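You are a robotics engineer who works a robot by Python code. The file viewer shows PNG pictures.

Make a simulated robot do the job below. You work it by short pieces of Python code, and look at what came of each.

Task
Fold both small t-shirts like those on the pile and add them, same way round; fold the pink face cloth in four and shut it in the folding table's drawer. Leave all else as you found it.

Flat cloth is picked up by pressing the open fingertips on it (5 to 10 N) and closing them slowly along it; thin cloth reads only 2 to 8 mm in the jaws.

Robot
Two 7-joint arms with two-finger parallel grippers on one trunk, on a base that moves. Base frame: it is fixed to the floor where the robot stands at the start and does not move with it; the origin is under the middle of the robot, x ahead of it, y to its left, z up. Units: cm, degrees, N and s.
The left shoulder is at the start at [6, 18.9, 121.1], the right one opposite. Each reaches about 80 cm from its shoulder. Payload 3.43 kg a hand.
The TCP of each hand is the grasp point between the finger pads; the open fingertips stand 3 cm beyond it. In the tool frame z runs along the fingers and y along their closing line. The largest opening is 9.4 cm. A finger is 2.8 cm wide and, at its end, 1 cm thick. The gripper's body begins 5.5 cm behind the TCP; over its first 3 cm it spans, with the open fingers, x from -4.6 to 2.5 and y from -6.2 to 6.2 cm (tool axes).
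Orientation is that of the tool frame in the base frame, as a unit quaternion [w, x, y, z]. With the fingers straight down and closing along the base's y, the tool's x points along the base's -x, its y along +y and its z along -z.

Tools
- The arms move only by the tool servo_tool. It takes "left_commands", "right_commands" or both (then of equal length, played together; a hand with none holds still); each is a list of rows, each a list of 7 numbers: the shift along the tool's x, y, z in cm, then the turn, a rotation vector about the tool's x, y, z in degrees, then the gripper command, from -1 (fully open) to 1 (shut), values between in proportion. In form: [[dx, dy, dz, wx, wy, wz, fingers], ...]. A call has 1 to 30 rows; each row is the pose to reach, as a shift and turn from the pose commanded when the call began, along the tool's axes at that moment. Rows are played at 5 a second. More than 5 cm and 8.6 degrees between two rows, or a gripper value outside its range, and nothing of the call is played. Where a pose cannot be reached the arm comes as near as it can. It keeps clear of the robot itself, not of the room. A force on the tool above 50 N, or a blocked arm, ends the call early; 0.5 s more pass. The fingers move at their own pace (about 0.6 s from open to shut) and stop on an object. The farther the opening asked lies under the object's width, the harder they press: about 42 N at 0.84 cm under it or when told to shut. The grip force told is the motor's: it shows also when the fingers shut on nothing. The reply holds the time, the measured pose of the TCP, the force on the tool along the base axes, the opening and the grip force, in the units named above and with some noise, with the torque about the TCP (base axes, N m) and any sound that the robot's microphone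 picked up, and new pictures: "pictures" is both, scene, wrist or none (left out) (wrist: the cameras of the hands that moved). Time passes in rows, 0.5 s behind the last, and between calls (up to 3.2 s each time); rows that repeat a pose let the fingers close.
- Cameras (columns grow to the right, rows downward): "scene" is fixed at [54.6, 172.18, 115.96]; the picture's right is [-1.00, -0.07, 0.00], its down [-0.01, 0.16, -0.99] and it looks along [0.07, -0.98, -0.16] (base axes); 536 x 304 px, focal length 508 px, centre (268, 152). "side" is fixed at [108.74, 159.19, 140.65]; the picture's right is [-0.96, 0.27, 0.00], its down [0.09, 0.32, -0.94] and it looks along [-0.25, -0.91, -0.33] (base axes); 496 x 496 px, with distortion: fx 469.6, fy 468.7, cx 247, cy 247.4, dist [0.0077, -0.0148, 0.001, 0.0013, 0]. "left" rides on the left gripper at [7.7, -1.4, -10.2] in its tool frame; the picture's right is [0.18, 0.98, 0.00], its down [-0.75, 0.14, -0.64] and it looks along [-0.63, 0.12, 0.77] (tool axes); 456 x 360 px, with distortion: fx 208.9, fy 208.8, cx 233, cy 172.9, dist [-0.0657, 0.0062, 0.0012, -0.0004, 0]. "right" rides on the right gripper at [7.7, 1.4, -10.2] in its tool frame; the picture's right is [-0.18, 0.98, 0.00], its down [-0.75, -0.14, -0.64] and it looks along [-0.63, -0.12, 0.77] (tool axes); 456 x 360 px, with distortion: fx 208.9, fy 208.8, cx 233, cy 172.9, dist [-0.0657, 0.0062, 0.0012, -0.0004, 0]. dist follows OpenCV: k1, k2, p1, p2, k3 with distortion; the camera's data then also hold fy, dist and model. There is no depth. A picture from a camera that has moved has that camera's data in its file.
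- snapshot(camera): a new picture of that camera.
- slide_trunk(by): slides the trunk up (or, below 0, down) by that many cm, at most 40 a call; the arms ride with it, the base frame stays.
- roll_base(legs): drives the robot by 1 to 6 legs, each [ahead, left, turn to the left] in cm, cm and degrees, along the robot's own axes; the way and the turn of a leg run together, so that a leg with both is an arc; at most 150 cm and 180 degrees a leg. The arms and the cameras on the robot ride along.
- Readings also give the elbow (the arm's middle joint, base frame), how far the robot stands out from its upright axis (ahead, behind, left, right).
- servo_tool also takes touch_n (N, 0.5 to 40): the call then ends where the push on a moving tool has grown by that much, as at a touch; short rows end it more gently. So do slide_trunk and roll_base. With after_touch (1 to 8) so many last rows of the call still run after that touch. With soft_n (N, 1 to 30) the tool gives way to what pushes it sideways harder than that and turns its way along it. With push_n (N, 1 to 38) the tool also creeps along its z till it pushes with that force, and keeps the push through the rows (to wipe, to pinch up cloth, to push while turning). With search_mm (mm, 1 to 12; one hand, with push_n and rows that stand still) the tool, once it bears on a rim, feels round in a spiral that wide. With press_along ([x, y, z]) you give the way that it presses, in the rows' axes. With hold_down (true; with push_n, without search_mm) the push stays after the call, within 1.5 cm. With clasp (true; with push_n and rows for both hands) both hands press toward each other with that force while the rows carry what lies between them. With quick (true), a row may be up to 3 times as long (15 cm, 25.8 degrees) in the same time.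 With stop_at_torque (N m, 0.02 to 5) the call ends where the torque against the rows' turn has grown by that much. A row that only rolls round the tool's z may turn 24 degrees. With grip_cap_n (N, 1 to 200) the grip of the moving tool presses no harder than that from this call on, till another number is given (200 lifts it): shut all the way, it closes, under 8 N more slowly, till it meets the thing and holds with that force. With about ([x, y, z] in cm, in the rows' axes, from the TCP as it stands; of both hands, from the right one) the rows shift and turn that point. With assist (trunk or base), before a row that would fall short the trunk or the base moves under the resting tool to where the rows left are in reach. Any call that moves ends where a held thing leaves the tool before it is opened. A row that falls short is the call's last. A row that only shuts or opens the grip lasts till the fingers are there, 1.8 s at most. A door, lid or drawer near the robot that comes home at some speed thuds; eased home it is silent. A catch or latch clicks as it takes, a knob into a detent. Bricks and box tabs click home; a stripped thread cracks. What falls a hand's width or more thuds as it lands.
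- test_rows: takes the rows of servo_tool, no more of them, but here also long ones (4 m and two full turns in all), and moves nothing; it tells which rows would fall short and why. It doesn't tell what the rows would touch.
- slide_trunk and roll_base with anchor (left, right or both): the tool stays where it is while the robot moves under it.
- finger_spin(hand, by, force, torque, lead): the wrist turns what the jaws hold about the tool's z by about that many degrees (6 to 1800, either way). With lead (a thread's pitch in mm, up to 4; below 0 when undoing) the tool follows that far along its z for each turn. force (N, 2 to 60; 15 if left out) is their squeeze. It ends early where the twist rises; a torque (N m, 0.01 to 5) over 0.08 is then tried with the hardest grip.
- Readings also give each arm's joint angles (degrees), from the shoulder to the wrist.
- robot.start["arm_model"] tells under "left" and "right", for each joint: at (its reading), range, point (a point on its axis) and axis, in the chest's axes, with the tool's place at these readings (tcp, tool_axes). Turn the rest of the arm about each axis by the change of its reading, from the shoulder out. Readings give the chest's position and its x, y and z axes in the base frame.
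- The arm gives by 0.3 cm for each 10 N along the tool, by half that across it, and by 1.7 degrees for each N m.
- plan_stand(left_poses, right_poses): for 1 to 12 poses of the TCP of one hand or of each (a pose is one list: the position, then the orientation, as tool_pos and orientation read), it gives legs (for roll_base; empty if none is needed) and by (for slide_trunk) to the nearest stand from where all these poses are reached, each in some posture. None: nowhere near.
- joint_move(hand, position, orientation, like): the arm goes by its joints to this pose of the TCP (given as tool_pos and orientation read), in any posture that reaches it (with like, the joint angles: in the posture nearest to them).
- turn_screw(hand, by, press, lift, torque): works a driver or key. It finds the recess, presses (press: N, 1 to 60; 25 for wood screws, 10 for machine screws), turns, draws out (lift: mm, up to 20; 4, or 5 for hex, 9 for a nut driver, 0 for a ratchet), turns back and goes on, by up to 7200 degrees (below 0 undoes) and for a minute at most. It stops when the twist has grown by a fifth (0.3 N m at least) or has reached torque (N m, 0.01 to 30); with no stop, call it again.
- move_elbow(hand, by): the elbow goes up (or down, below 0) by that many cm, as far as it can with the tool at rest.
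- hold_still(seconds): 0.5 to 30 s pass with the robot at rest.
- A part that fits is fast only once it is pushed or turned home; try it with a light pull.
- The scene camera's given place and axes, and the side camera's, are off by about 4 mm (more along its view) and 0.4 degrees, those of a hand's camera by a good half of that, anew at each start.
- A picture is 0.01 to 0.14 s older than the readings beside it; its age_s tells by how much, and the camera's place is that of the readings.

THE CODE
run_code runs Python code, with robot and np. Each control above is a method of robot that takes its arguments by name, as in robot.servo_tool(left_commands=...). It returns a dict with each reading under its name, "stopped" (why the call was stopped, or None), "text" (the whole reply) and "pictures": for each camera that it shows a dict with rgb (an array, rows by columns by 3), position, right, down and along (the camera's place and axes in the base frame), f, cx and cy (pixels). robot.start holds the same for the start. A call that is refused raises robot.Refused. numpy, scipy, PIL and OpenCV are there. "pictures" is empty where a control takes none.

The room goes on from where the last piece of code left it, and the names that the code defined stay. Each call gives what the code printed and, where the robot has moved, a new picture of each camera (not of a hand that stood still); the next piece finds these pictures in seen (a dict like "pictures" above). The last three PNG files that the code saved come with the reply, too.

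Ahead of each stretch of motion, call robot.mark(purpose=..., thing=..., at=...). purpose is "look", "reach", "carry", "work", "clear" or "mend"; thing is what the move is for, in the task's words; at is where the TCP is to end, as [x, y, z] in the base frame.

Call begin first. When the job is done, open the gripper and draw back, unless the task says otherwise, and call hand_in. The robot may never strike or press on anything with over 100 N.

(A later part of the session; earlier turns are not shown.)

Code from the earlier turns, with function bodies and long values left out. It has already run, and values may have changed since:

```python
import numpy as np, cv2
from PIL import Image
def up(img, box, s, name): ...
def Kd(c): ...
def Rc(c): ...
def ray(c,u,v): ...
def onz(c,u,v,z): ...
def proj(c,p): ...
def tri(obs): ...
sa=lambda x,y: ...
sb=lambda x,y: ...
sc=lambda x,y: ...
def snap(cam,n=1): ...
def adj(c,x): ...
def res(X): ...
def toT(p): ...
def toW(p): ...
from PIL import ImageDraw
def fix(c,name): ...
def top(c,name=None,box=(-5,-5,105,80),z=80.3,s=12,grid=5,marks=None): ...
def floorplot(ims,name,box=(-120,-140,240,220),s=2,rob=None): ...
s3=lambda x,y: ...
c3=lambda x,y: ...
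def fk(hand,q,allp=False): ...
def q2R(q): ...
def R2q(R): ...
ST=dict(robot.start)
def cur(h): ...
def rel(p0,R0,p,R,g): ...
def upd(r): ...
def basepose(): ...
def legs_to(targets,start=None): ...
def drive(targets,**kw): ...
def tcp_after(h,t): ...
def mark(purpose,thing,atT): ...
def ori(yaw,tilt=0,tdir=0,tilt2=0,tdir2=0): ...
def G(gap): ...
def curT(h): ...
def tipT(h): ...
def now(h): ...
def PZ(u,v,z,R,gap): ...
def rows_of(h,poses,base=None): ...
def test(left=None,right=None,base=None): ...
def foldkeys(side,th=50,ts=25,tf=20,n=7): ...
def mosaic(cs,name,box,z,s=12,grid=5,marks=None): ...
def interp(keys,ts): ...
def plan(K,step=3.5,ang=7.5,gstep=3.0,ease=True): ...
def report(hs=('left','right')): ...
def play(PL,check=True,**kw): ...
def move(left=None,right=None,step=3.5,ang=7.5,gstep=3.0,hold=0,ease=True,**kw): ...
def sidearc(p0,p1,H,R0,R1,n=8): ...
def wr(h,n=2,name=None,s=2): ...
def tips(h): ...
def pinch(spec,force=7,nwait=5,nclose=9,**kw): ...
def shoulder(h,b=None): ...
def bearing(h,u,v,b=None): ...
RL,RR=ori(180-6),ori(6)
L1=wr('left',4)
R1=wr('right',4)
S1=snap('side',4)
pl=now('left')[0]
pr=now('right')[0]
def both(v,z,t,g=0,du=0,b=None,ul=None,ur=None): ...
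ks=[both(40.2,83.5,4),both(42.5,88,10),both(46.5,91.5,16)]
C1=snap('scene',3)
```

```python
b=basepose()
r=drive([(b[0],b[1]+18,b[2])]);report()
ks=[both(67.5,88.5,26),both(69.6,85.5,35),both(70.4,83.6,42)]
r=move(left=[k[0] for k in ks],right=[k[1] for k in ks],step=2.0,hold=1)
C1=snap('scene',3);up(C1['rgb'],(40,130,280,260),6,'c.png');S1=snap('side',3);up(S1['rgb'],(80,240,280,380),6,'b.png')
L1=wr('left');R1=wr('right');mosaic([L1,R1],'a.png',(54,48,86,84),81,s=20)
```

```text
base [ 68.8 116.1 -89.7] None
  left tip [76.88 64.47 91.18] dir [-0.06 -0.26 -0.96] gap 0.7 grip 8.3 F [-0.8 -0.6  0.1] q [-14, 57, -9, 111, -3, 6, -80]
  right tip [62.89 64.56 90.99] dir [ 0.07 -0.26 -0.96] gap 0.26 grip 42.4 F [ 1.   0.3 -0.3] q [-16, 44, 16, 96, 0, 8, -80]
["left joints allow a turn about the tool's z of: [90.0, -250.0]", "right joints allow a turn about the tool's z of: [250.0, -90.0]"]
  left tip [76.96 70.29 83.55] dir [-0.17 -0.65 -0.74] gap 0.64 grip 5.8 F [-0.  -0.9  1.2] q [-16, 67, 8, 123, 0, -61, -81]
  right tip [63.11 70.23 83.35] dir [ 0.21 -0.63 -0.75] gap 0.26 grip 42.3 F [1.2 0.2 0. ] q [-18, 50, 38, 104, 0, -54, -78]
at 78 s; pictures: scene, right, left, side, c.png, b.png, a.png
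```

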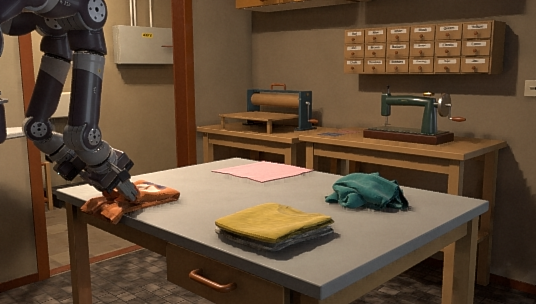

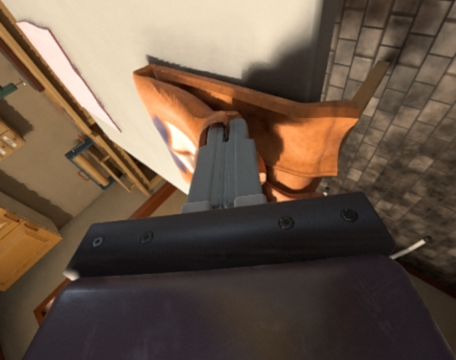

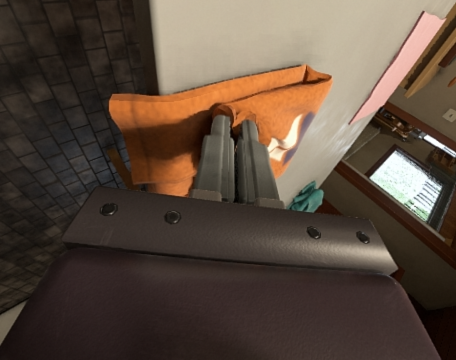

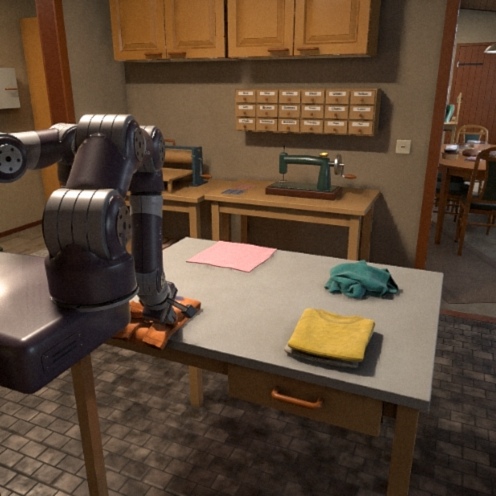

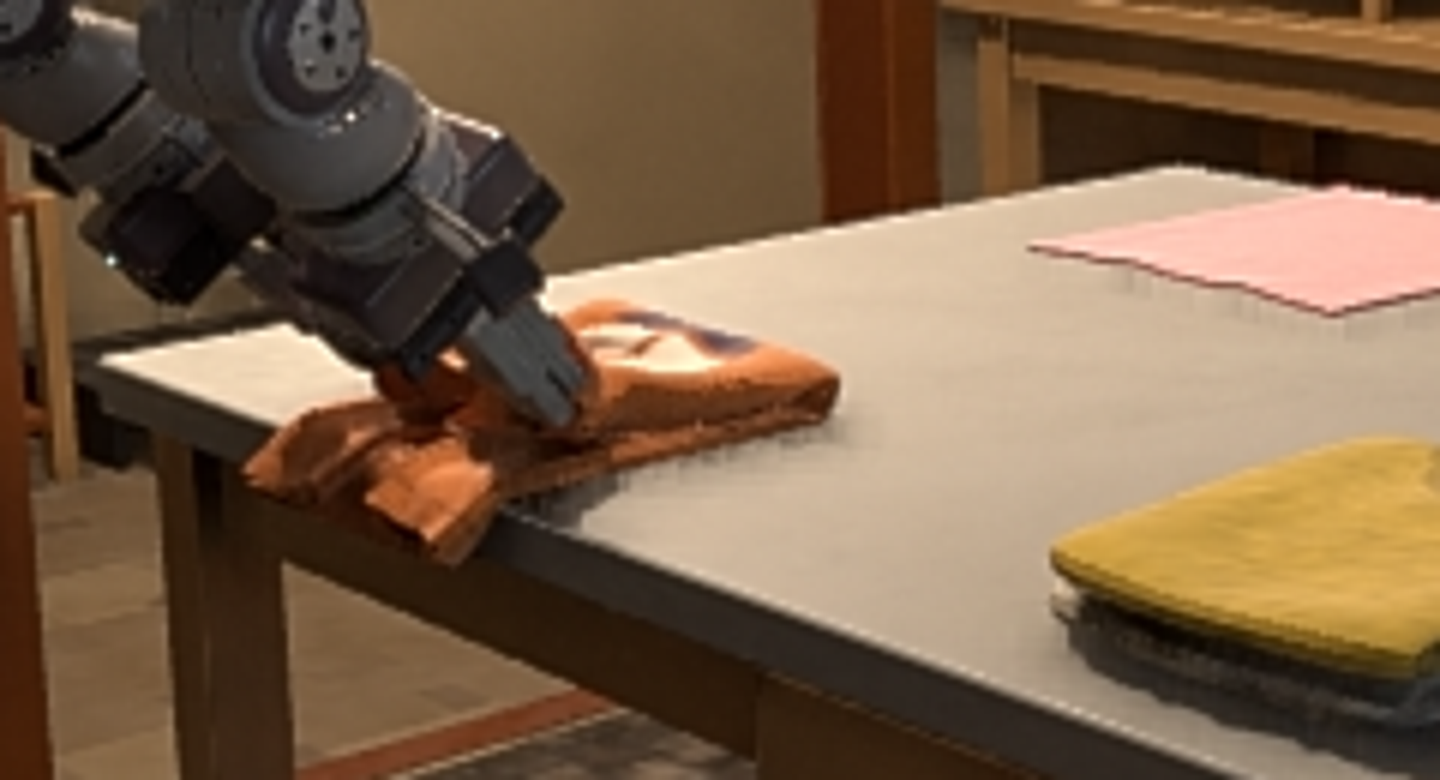

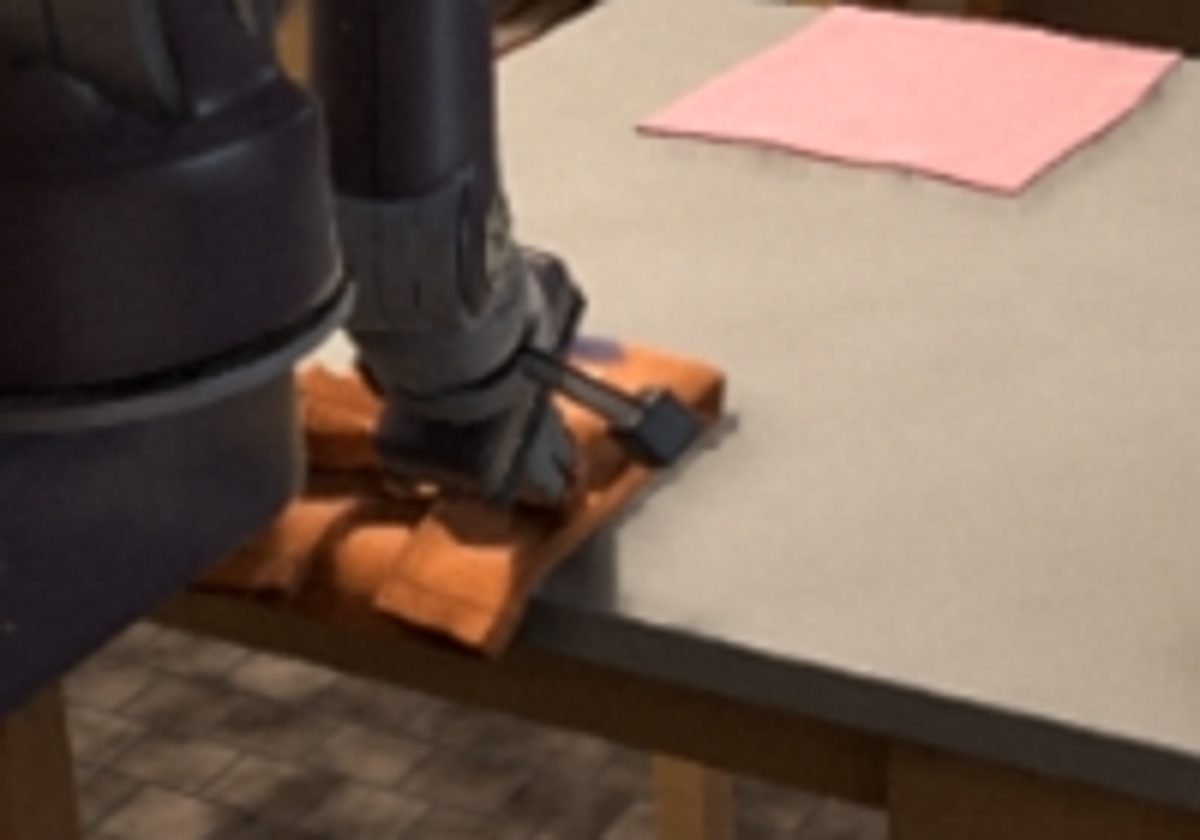

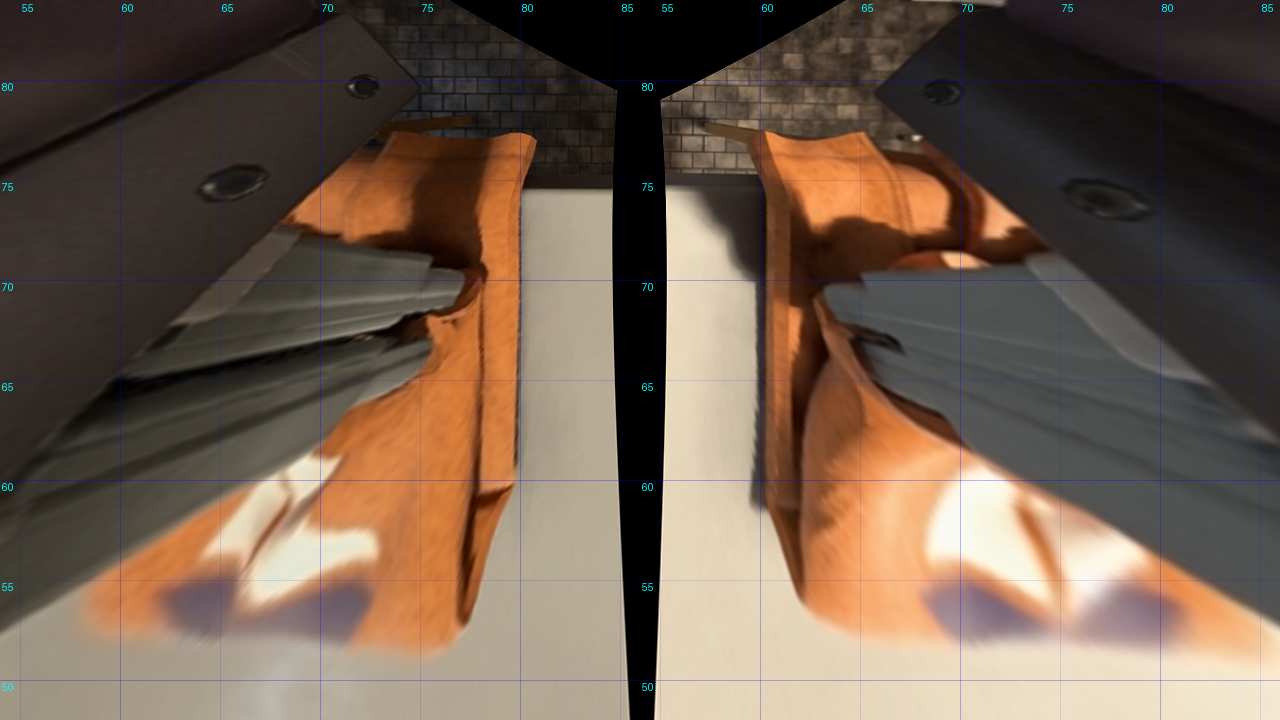

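```python
def pix(c,box,s,x,y): return (c,box[0]+(x+.5)/s-.5,box[1]+(y+.5)/s-.5)
def triT(obs):
    p,e=tri(obs);return toT(p).round(1),np.abs(e).max()
Cc1,Ss1=fix(C1,'scene'),fix(S1,'side')
for a,b_ in [((840,375),(724,375)),((833,412),(720,412)),((455,565),(490,655))]:
    print(triT([pix(Cc1,(40,130),6,*a),pix(Ss1,(80,240),6,*b_)]))
for z in (81,82,83,84): print(z,toT(onz(L1,331,77,z)).round(1),toT(onz(R1,133,72,z)).round(1))
up(L1['rgb'],(90,40,350,220),5,'a.png');up(R1['rgb'],(110,40,370,220),5,'b.png')
```

```text
(array([61.9, 56.5, 82.3]), np.float64(0.1))
(array([61.9, 57. , 80.7]), np.float64(0.2))
(array([62.7, 75.6, 77.7]), np.float64(0.2))
81 [77.2 52.7 81. ] [62. 54. 81.]
82 [78.1 55.2 82. ] [61.1 56.5 82. ]
83 [79.  57.7 83. ] [60.2 58.9 83. ]
84 [80.  60.2 84. ] [59.3 61.3 84. ]
at 78 s; pictures: a.png, b.png
```

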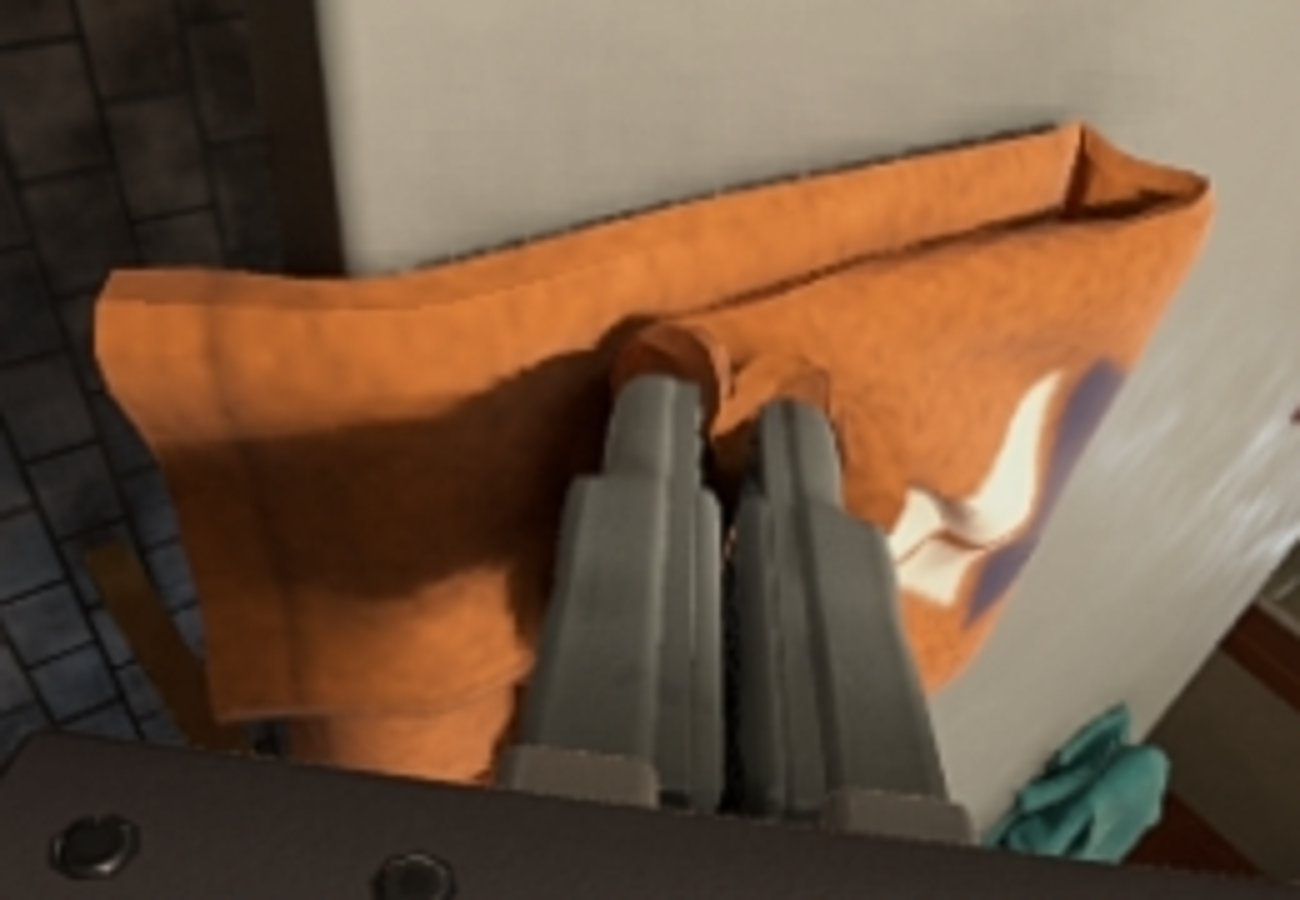

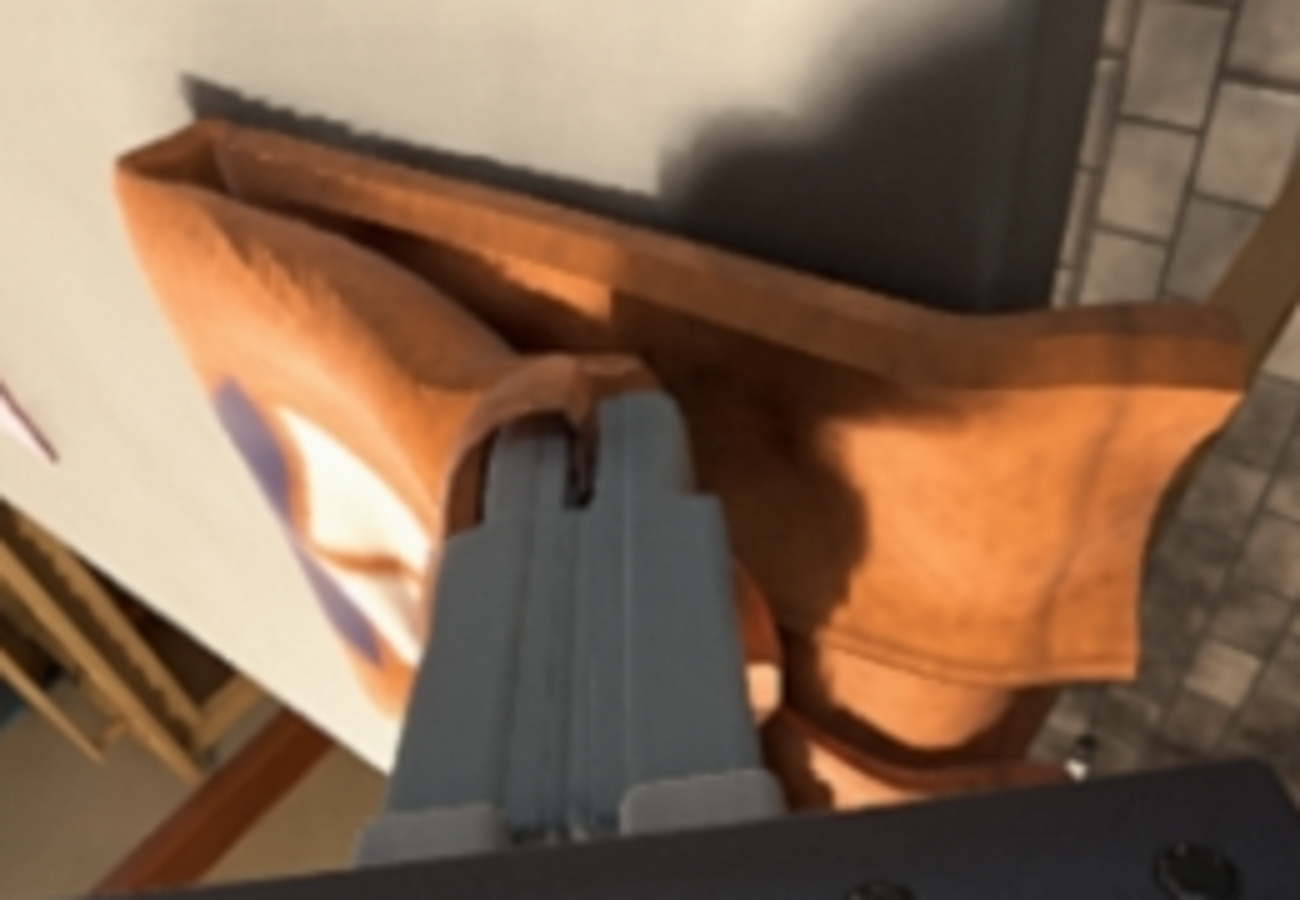

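```python
mark('clear','orange t-shirt',[77,82,89])
ks=[both(70.6,83.6,42,0),both(70.4,84.0,38,2.4),both(73,83.0,24,2.4),both(76,82.3,16,2.4),both(79.5,81.6,14,2.4),both(81.5,85.5,14,4,du=1)]
r=move(left=[k[0] for k in ks],right=[k[1] for k in ks],step=2.0,gstep=1.2)
C1=snap('scene',3);up(C1['rgb'],(40,130,280,260),6,'c.png');S1=snap('side',3);up(S1['rgb'],(80,240,280,380),6,'b.png')
L1=wr('left');R1=wr('right');mosaic([L1,R1],'a.png',(54,48,86,84),82,s=20)
```

```text
["left joints allow a turn about the tool's z of: [90.0, -250.0]", "right joints allow a turn about the tool's z of: [240.0, -100.0]"]
  left tip [78.08 81.5  85.43] dir [-0.08 -0.22 -0.97] gap 4.06 grip 0.1 F [ 0.  -0.2  0.1] q [-19, 53, 7, 135, -1, -29, -77]
  right tip [62.07 81.48 85.27] dir [ 0.1  -0.22 -0.97] gap 4.03 grip 0.1 F [0.5 0.2 0. ] q [-22, 37, 34, 118, -1, -23, -72]
at 81 s; pictures: scene, right, left, side, c.png, b.png, a.png
```

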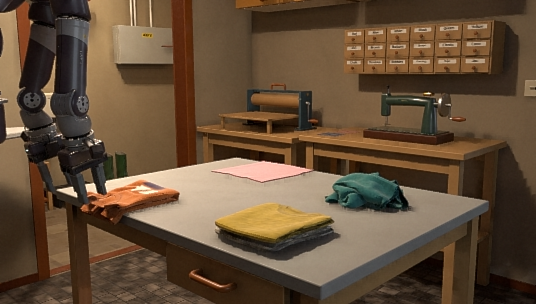

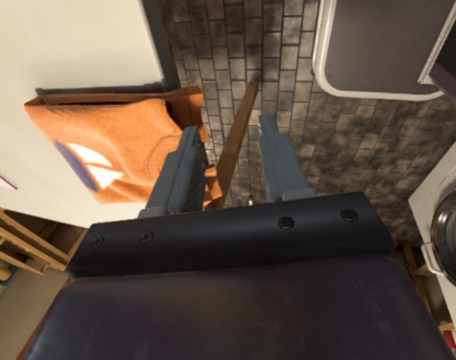

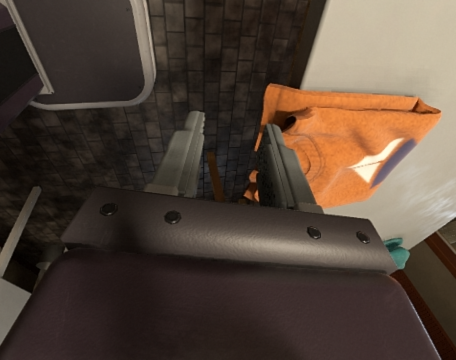

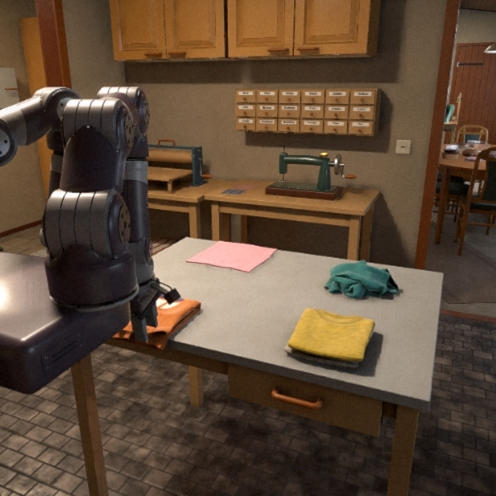

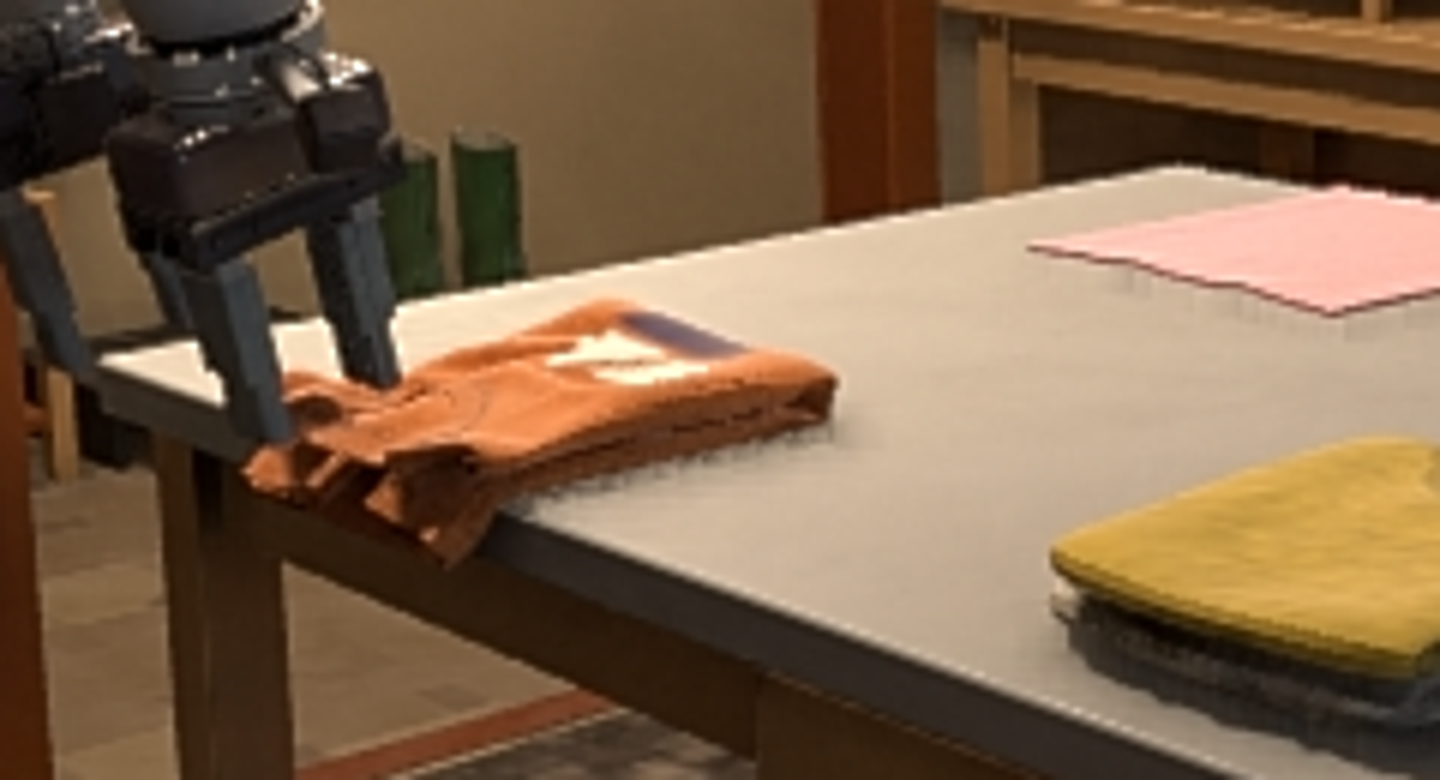

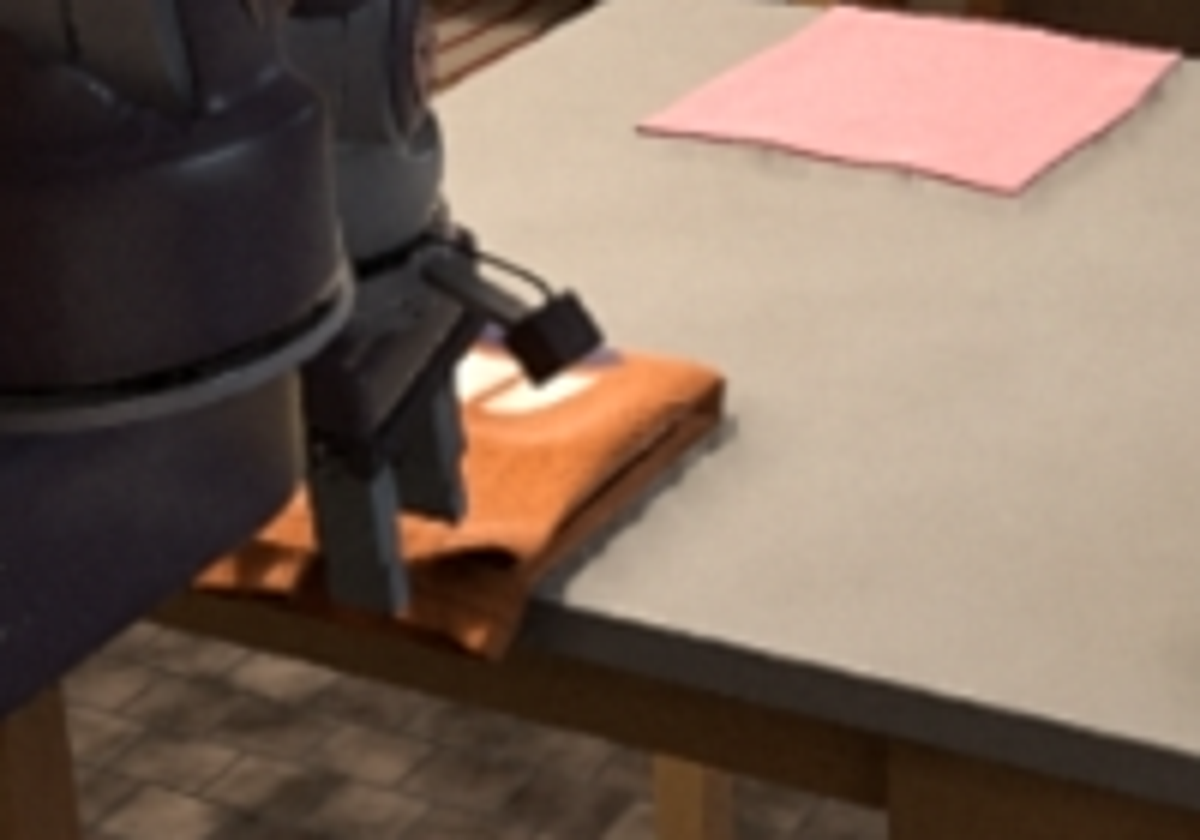

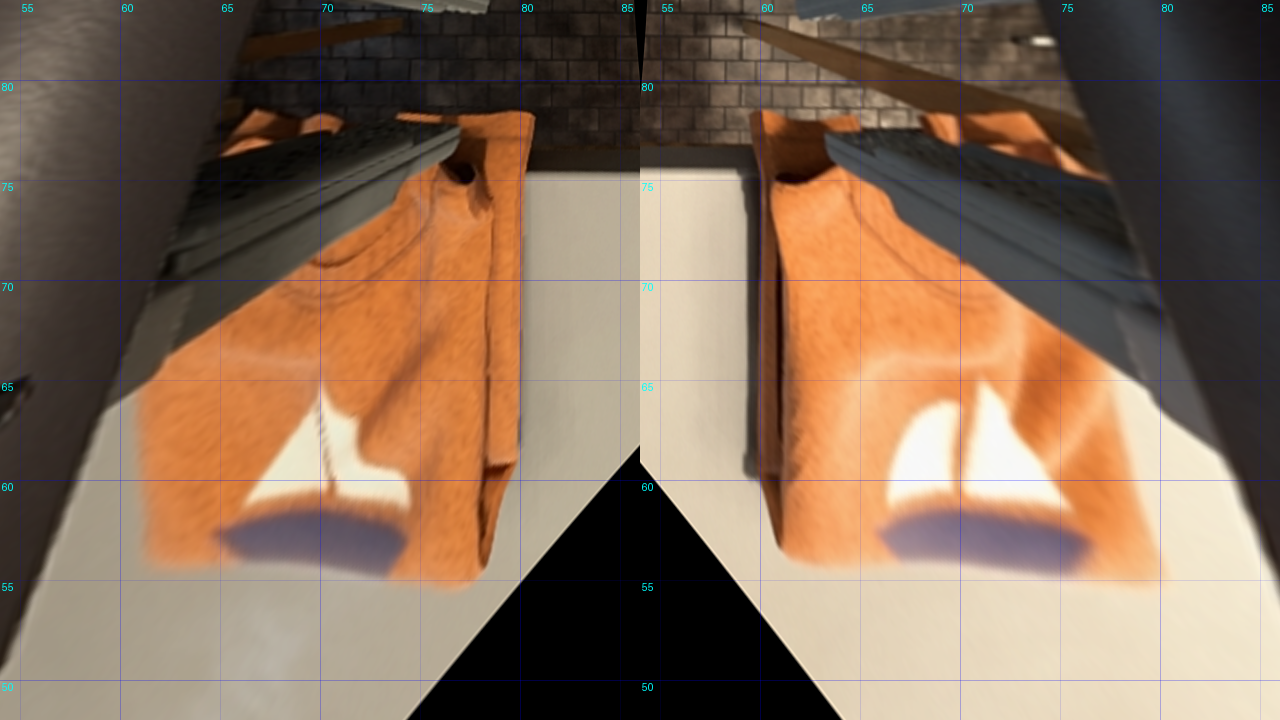

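```python
def hz(h,u,v,z,t,g,fwd=-90,toe=6,b=None,inplane=False):
    s=1 if h=='left' else -1
    d=bearing(h,u,v,b) if inplane else fwd-s*toe
    return PZ(u,v,z,ori(fwd-s*(90+toe),t,d),g)
for bv in (126,130,134):
    b=(69,bv,-90)
    f=lambda h,u:[hz(h,u,bv-37,85,30,5,b=b,inplane=True),hz(h,u,84,82,60,7,b=b),hz(h,u,80,80.5,86,8,b=b),hz(h,u,74.7,80.5,86,8,b=b),hz(h,u,72,90,70,0,b=b),hz(h,u,62,102,40,0,b=b,inplane=True)]
    print(bv,test(left=f('left',76.3),right=f('right',63.8),base=b)[:400])
```

```text
126 every row is in reach
130 every row is in reach
134 right hand would fall short: row 6 (row 6: the arm can't take that pose from this posture; short by 2.2 cm and 4.0 degrees; another posture of the arm reaches the last pose; with assist the robot looks for a place from which the rows are in reach)
at 81 s; pictures: scene, side
```

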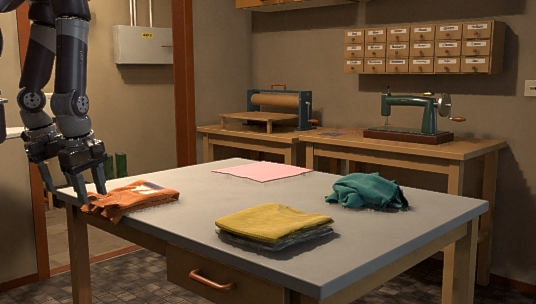

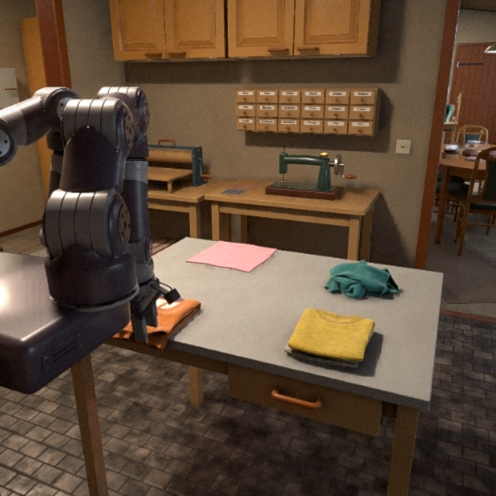

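```python
mark('reach','orange t-shirt',[76.3,77.7,80.5])
r=drive([(69.5,128,-90)])
f=lambda h,u,du:[hz(h,u+du,90,85,35,6,inplane=True),hz(h,u+du/2,84.5,82,62,8),hz(h,u,80,80.3,86,8.6)]
r=move(left=f('left',76.4,1.2),right=f('right',63.9,-1.2))
C1=snap('scene',3);up(C1['rgb'],(0,130,240,260),6,'c.png')
L1=wr('left',name='a.png',s=3);R1=wr('right',name='b.png',s=3)
```

```text
base [ 69.6 127.7 -90. ] None
STOPPED stopped in row 7 (left hand): the arm was blocked (arm near the other arm); the commanded pose is now the measured one
["left joints allow a turn about the tool's z of: [90.0, -250.0]", "right joints allow a turn about the tool's z of: [250.0, 0.0]", 'stops so far: 1', 'stopped in row 7 (left hand): the arm was blocked (arm near the other arm); the commanded pose is now the measured one']
  left tip [77.27 86.65 83.06] dir [-0.12 -0.79 -0.6 ] gap 7.84 grip 0.1 F [ 0.4 -0.7  1.1] q [-26, 65, 31, 116, 14, -84, -78]
  right tip [63.09 86.64 83.16] dir [ 0.13 -0.79 -0.6 ] gap 7.84 grip 0.0 F [ 0.8 -0.1 -0.3] q [-29, 53, 50, 102, 16, -77, -78]
at 85 s; pictures: scene, right, left, side, c.png, a.png, b.png
```

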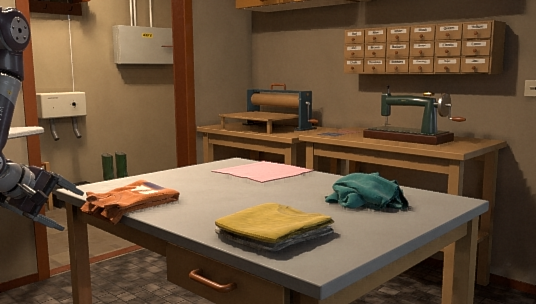

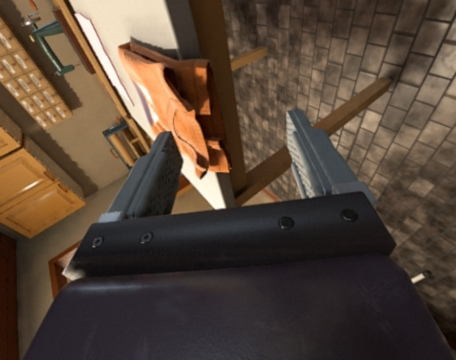

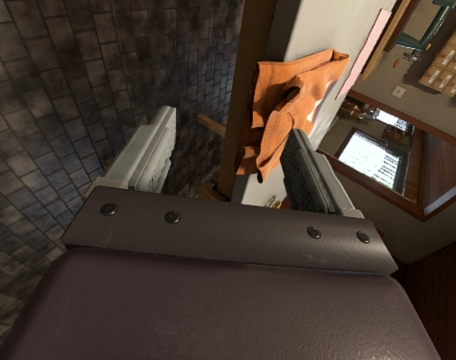

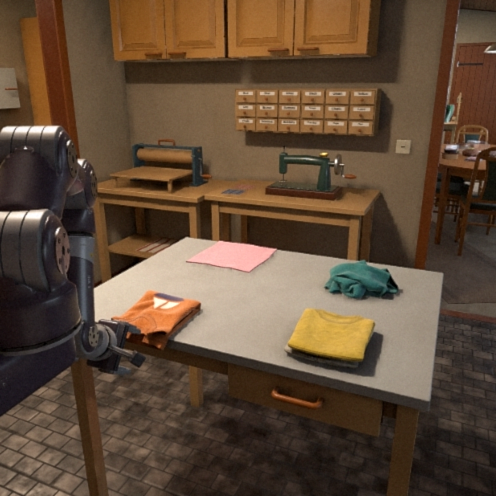

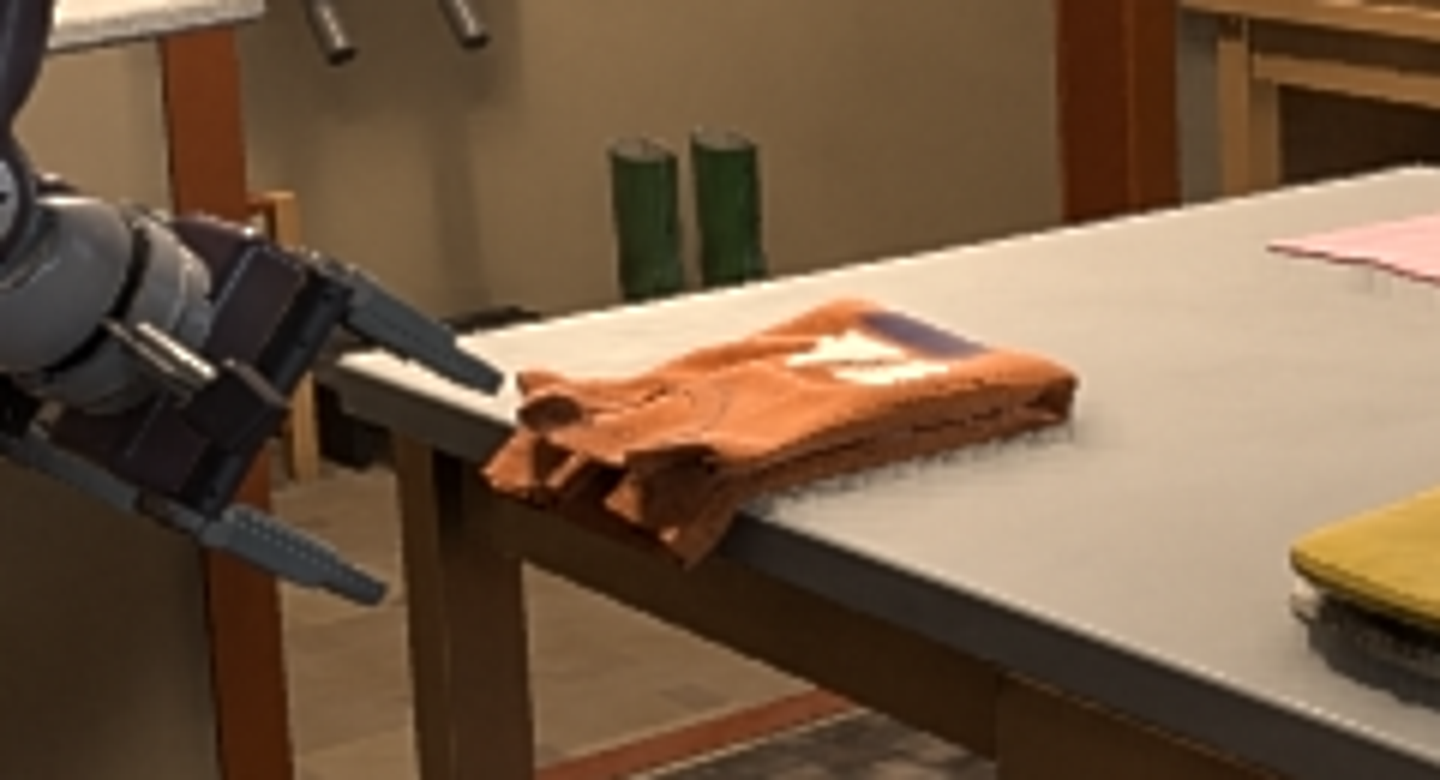

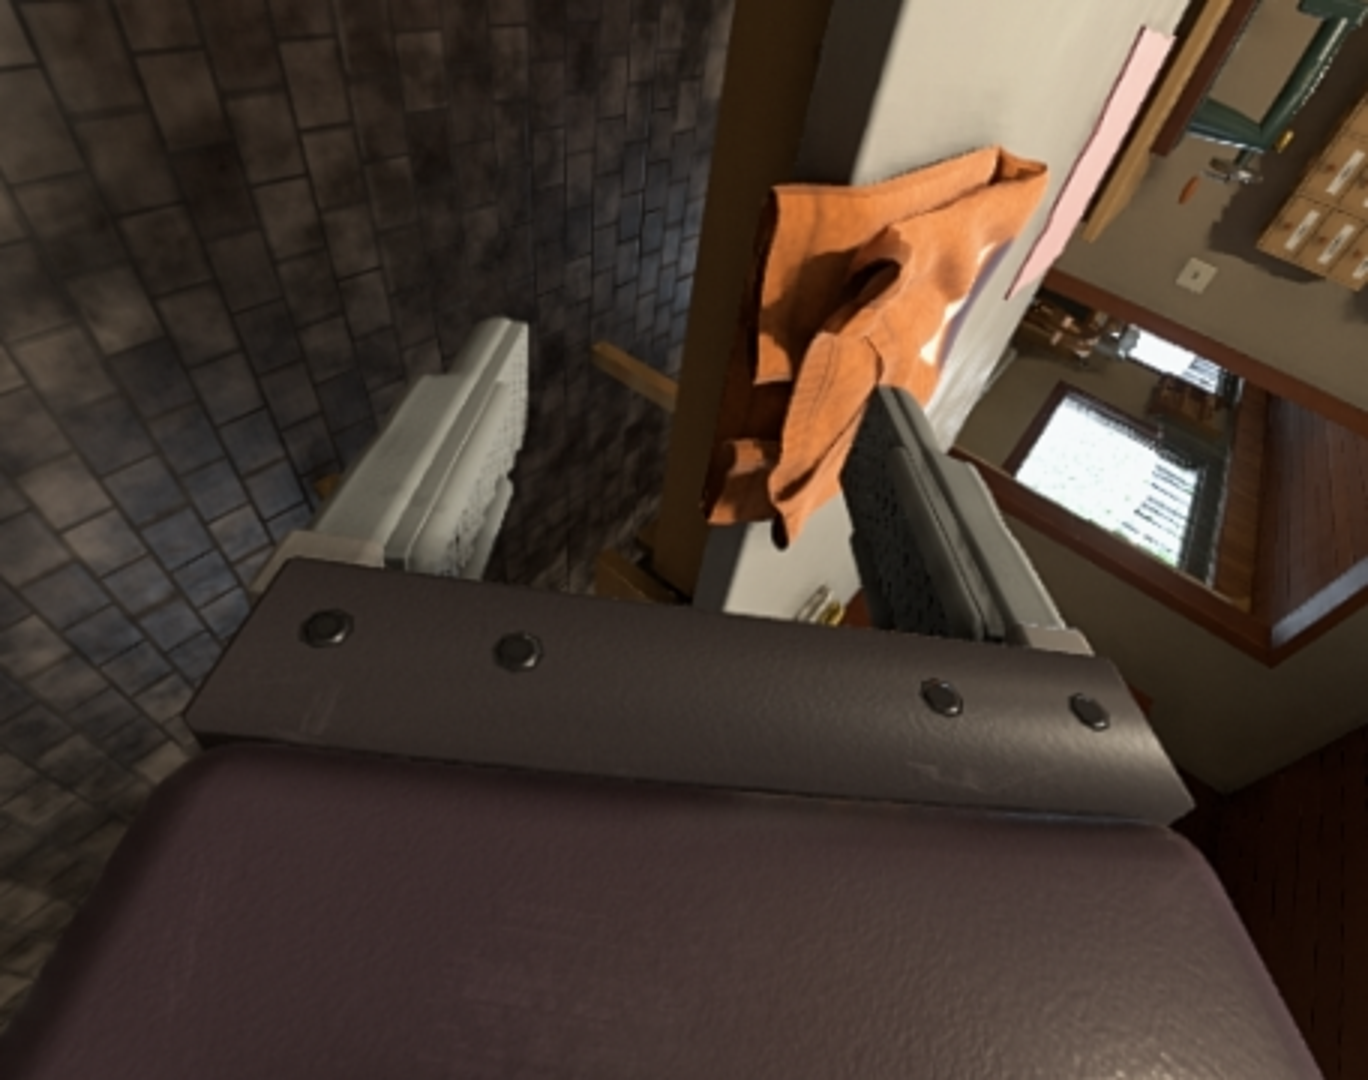

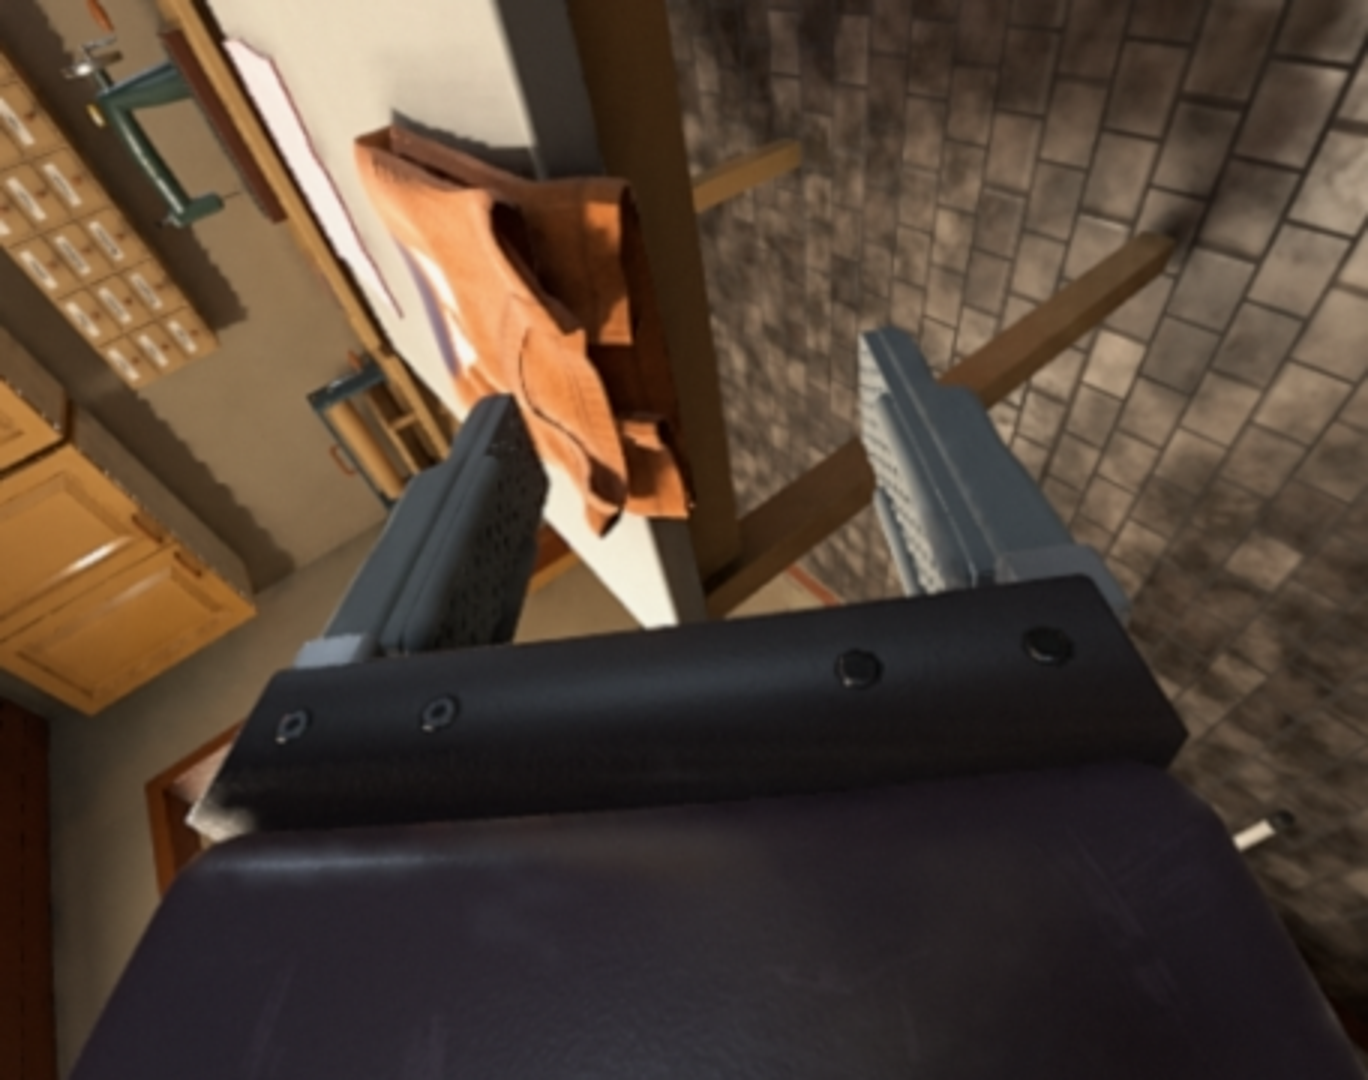

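```python
print(toT(ST['left_elbow']),toT(ST['right_elbow']))
Cc1=fix(C1,'scene')
l=lambda x,y:pix(L1,(0,0),3,x,y);rr=lambda x,y:pix(R1,(0,0),3,x,y);cc=lambda x,y:pix(Cc1,(0,130),6,x,y)
for k,o in {'collar pt +u':[l(835,334),rr(603,535),cc(518,372)],'collar pt -u':[l(783,548),rr(583,332),cc(628,452)],'hem flap in +u':[l(755,383),rr(622,420)],'hem flap in -u':[l(722,440),rr(633,343)],'hem corner +u':[l(775,185),rr(688,517),cc(484,470)],'hem corner -u':[l(708,522),rr(628,180),cc(690,562)],'fold corner':[rr(355,142),cc(1078,378)]}.items(): print(k,triT(o))
for c,pts_ in ((L1,[(905,0),(850,183),(725,612)]),(R1,[(497,0),(530,145),(678,622)])):
    print([toT(onz(c,(x+.5)/3-.5,(y+.5)/3-.5,80.06)).round(1) for x,y in pts_])
for toe in (9,12,14):
    f=lambda h,u:[hz(h,u,82,81.5,70,8.6,toe=toe),hz(h,u,79,80.3,86,8.6,toe=toe),hz(h,u,74.7,80.5,86,8,toe=toe)]
    print(toe,test(left=f('left',76.4),right=f('right',63.9)))
```

```text
[ 75.17144376  95.28606073 122.09      ] [ 64.01872413  98.11536185 123.38      ]
collar pt +u (array([75.5, 76.8, 83.1]), np.float64(9.9))
collar pt -u (array([64.5, 77.7, 82.5]), np.float64(7.7))
hem flap in +u (array([71. , 75.9, 79.6]), np.float64(5.3))
hem flap in -u (array([67.4, 76.3, 78.5]), np.float64(3.9))
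hem corner +u (array([79.1, 76.4, 78.3]), np.float64(3.4))
hem corner -u (array([61.3, 76.4, 78.1]), np.float64(3.2))
fold corner (array([60.7, 57.4, 82.5]), np.float64(0.4))
[array([85.1, 75. , 80.1]), array([79.7, 75.1, 80.1]), array([52.9, 74.7, 80.1])]
[array([55.3, 74.9, 80.1]), array([59.6, 74.2, 80.1]), array([88.9, 74.7, 80.1])]
9 every row is in reach
12 every row is in reach
14 every row is in reach
at 85 s; pictures: scene, side
```

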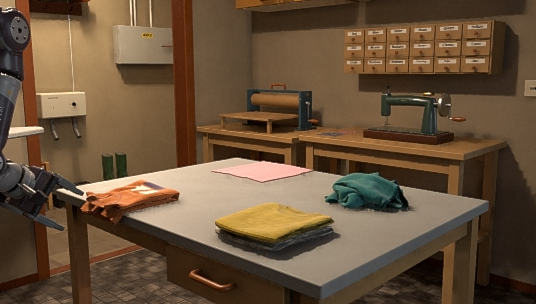

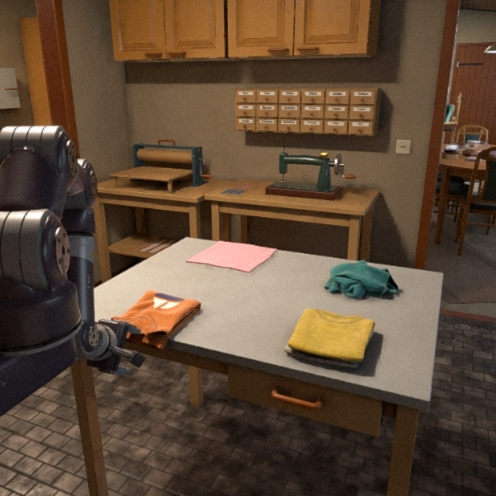

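```python
f=lambda h,u:[hz(h,u,82,81.3,72,9.2,toe=13),hz(h,u,77.6,80.4,88,9.2,toe=12)]
r=move(left=f('left',76.5),right=f('right',63.8),step=2.5,ang=6)
print(toT(ST['left_elbow']),toT(ST['right_elbow']))
C1=snap('scene',3);up(C1['rgb'],(20,150,180,250),8,'c.png')
L1=wr('left',3);R1=wr('right',3)
def overlay(c,name,lines,s=3,box=(0,0,456,360)):
    x0,y0,x1,y1=box
    im=Image.fromarray(c['rgb'][y0:y1,x0:x1]).resize(((x1-x0)*s,(y1-y0)*s),Image.BICUBIC);d=ImageDraw.Draw(im)
    for pts_,col in lines:
        q=(proj(c,toW(np.array(pts_,float)))-[x0,y0]+.5)*s
        if len(q)==1: d.ellipse([q[0,0]-4,q[0,1]-4,q[0,0]+4,q[0,1]+4],outline=col,width=2)
        else: d.line([tuple(x) for x in q],fill=col,width=1)
    im.save(name)
def corners(h):
    p,R=tipT(h);g=ST[h+'_finger_gap'];return [([p+R[:,1]*g/2*a+R[:,0]*1.4*b_ for b_ in (-1,1)],'lime') for a in (-1,1)]
us=np.arange(52,90,1.)
E=[([[u,74.1,80.06] for u in us],'red'),([[u,74.1,77.06] for u in us],'blue')]
overlay(L1,'a.png',E+corners('left'),4,(100,0,380,240));overlay(R1,'b.png',E+corners('right'),4,(100,0,380,240))
overlay(fix(C1,'scene'),'c.png',E+corners('left')+corners('right'),8,(20,150,180,250))
```

```text
["left joints allow a turn about the tool's z of: [80.0, -260.0]", "right joints allow a turn about the tool's z of: [260.0, -80.0]", 'stops so far: 1']
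  left tip [76.53 77.6  80.42] dir [-0.21 -0.98 -0.03] gap 8.96 grip 0.0 F [ 1.2 -1.1  1.6] q [-18, 95, 27, 77, 6, -106, -88]
  right tip [63.8  77.57 80.45] dir [ 0.21 -0.98 -0.04] gap 8.93 grip 0.0 F [ 1.1 -0.  -0.2] q [-21, 86, 44, 62, 9, -101, -88]
[ 79.84697636  95.84238337 108.        ] [ 59.90344154  98.13879772 108.5       ]
at 87 s; pictures: scene, right, left, side, a.png, b.png, c.png
```

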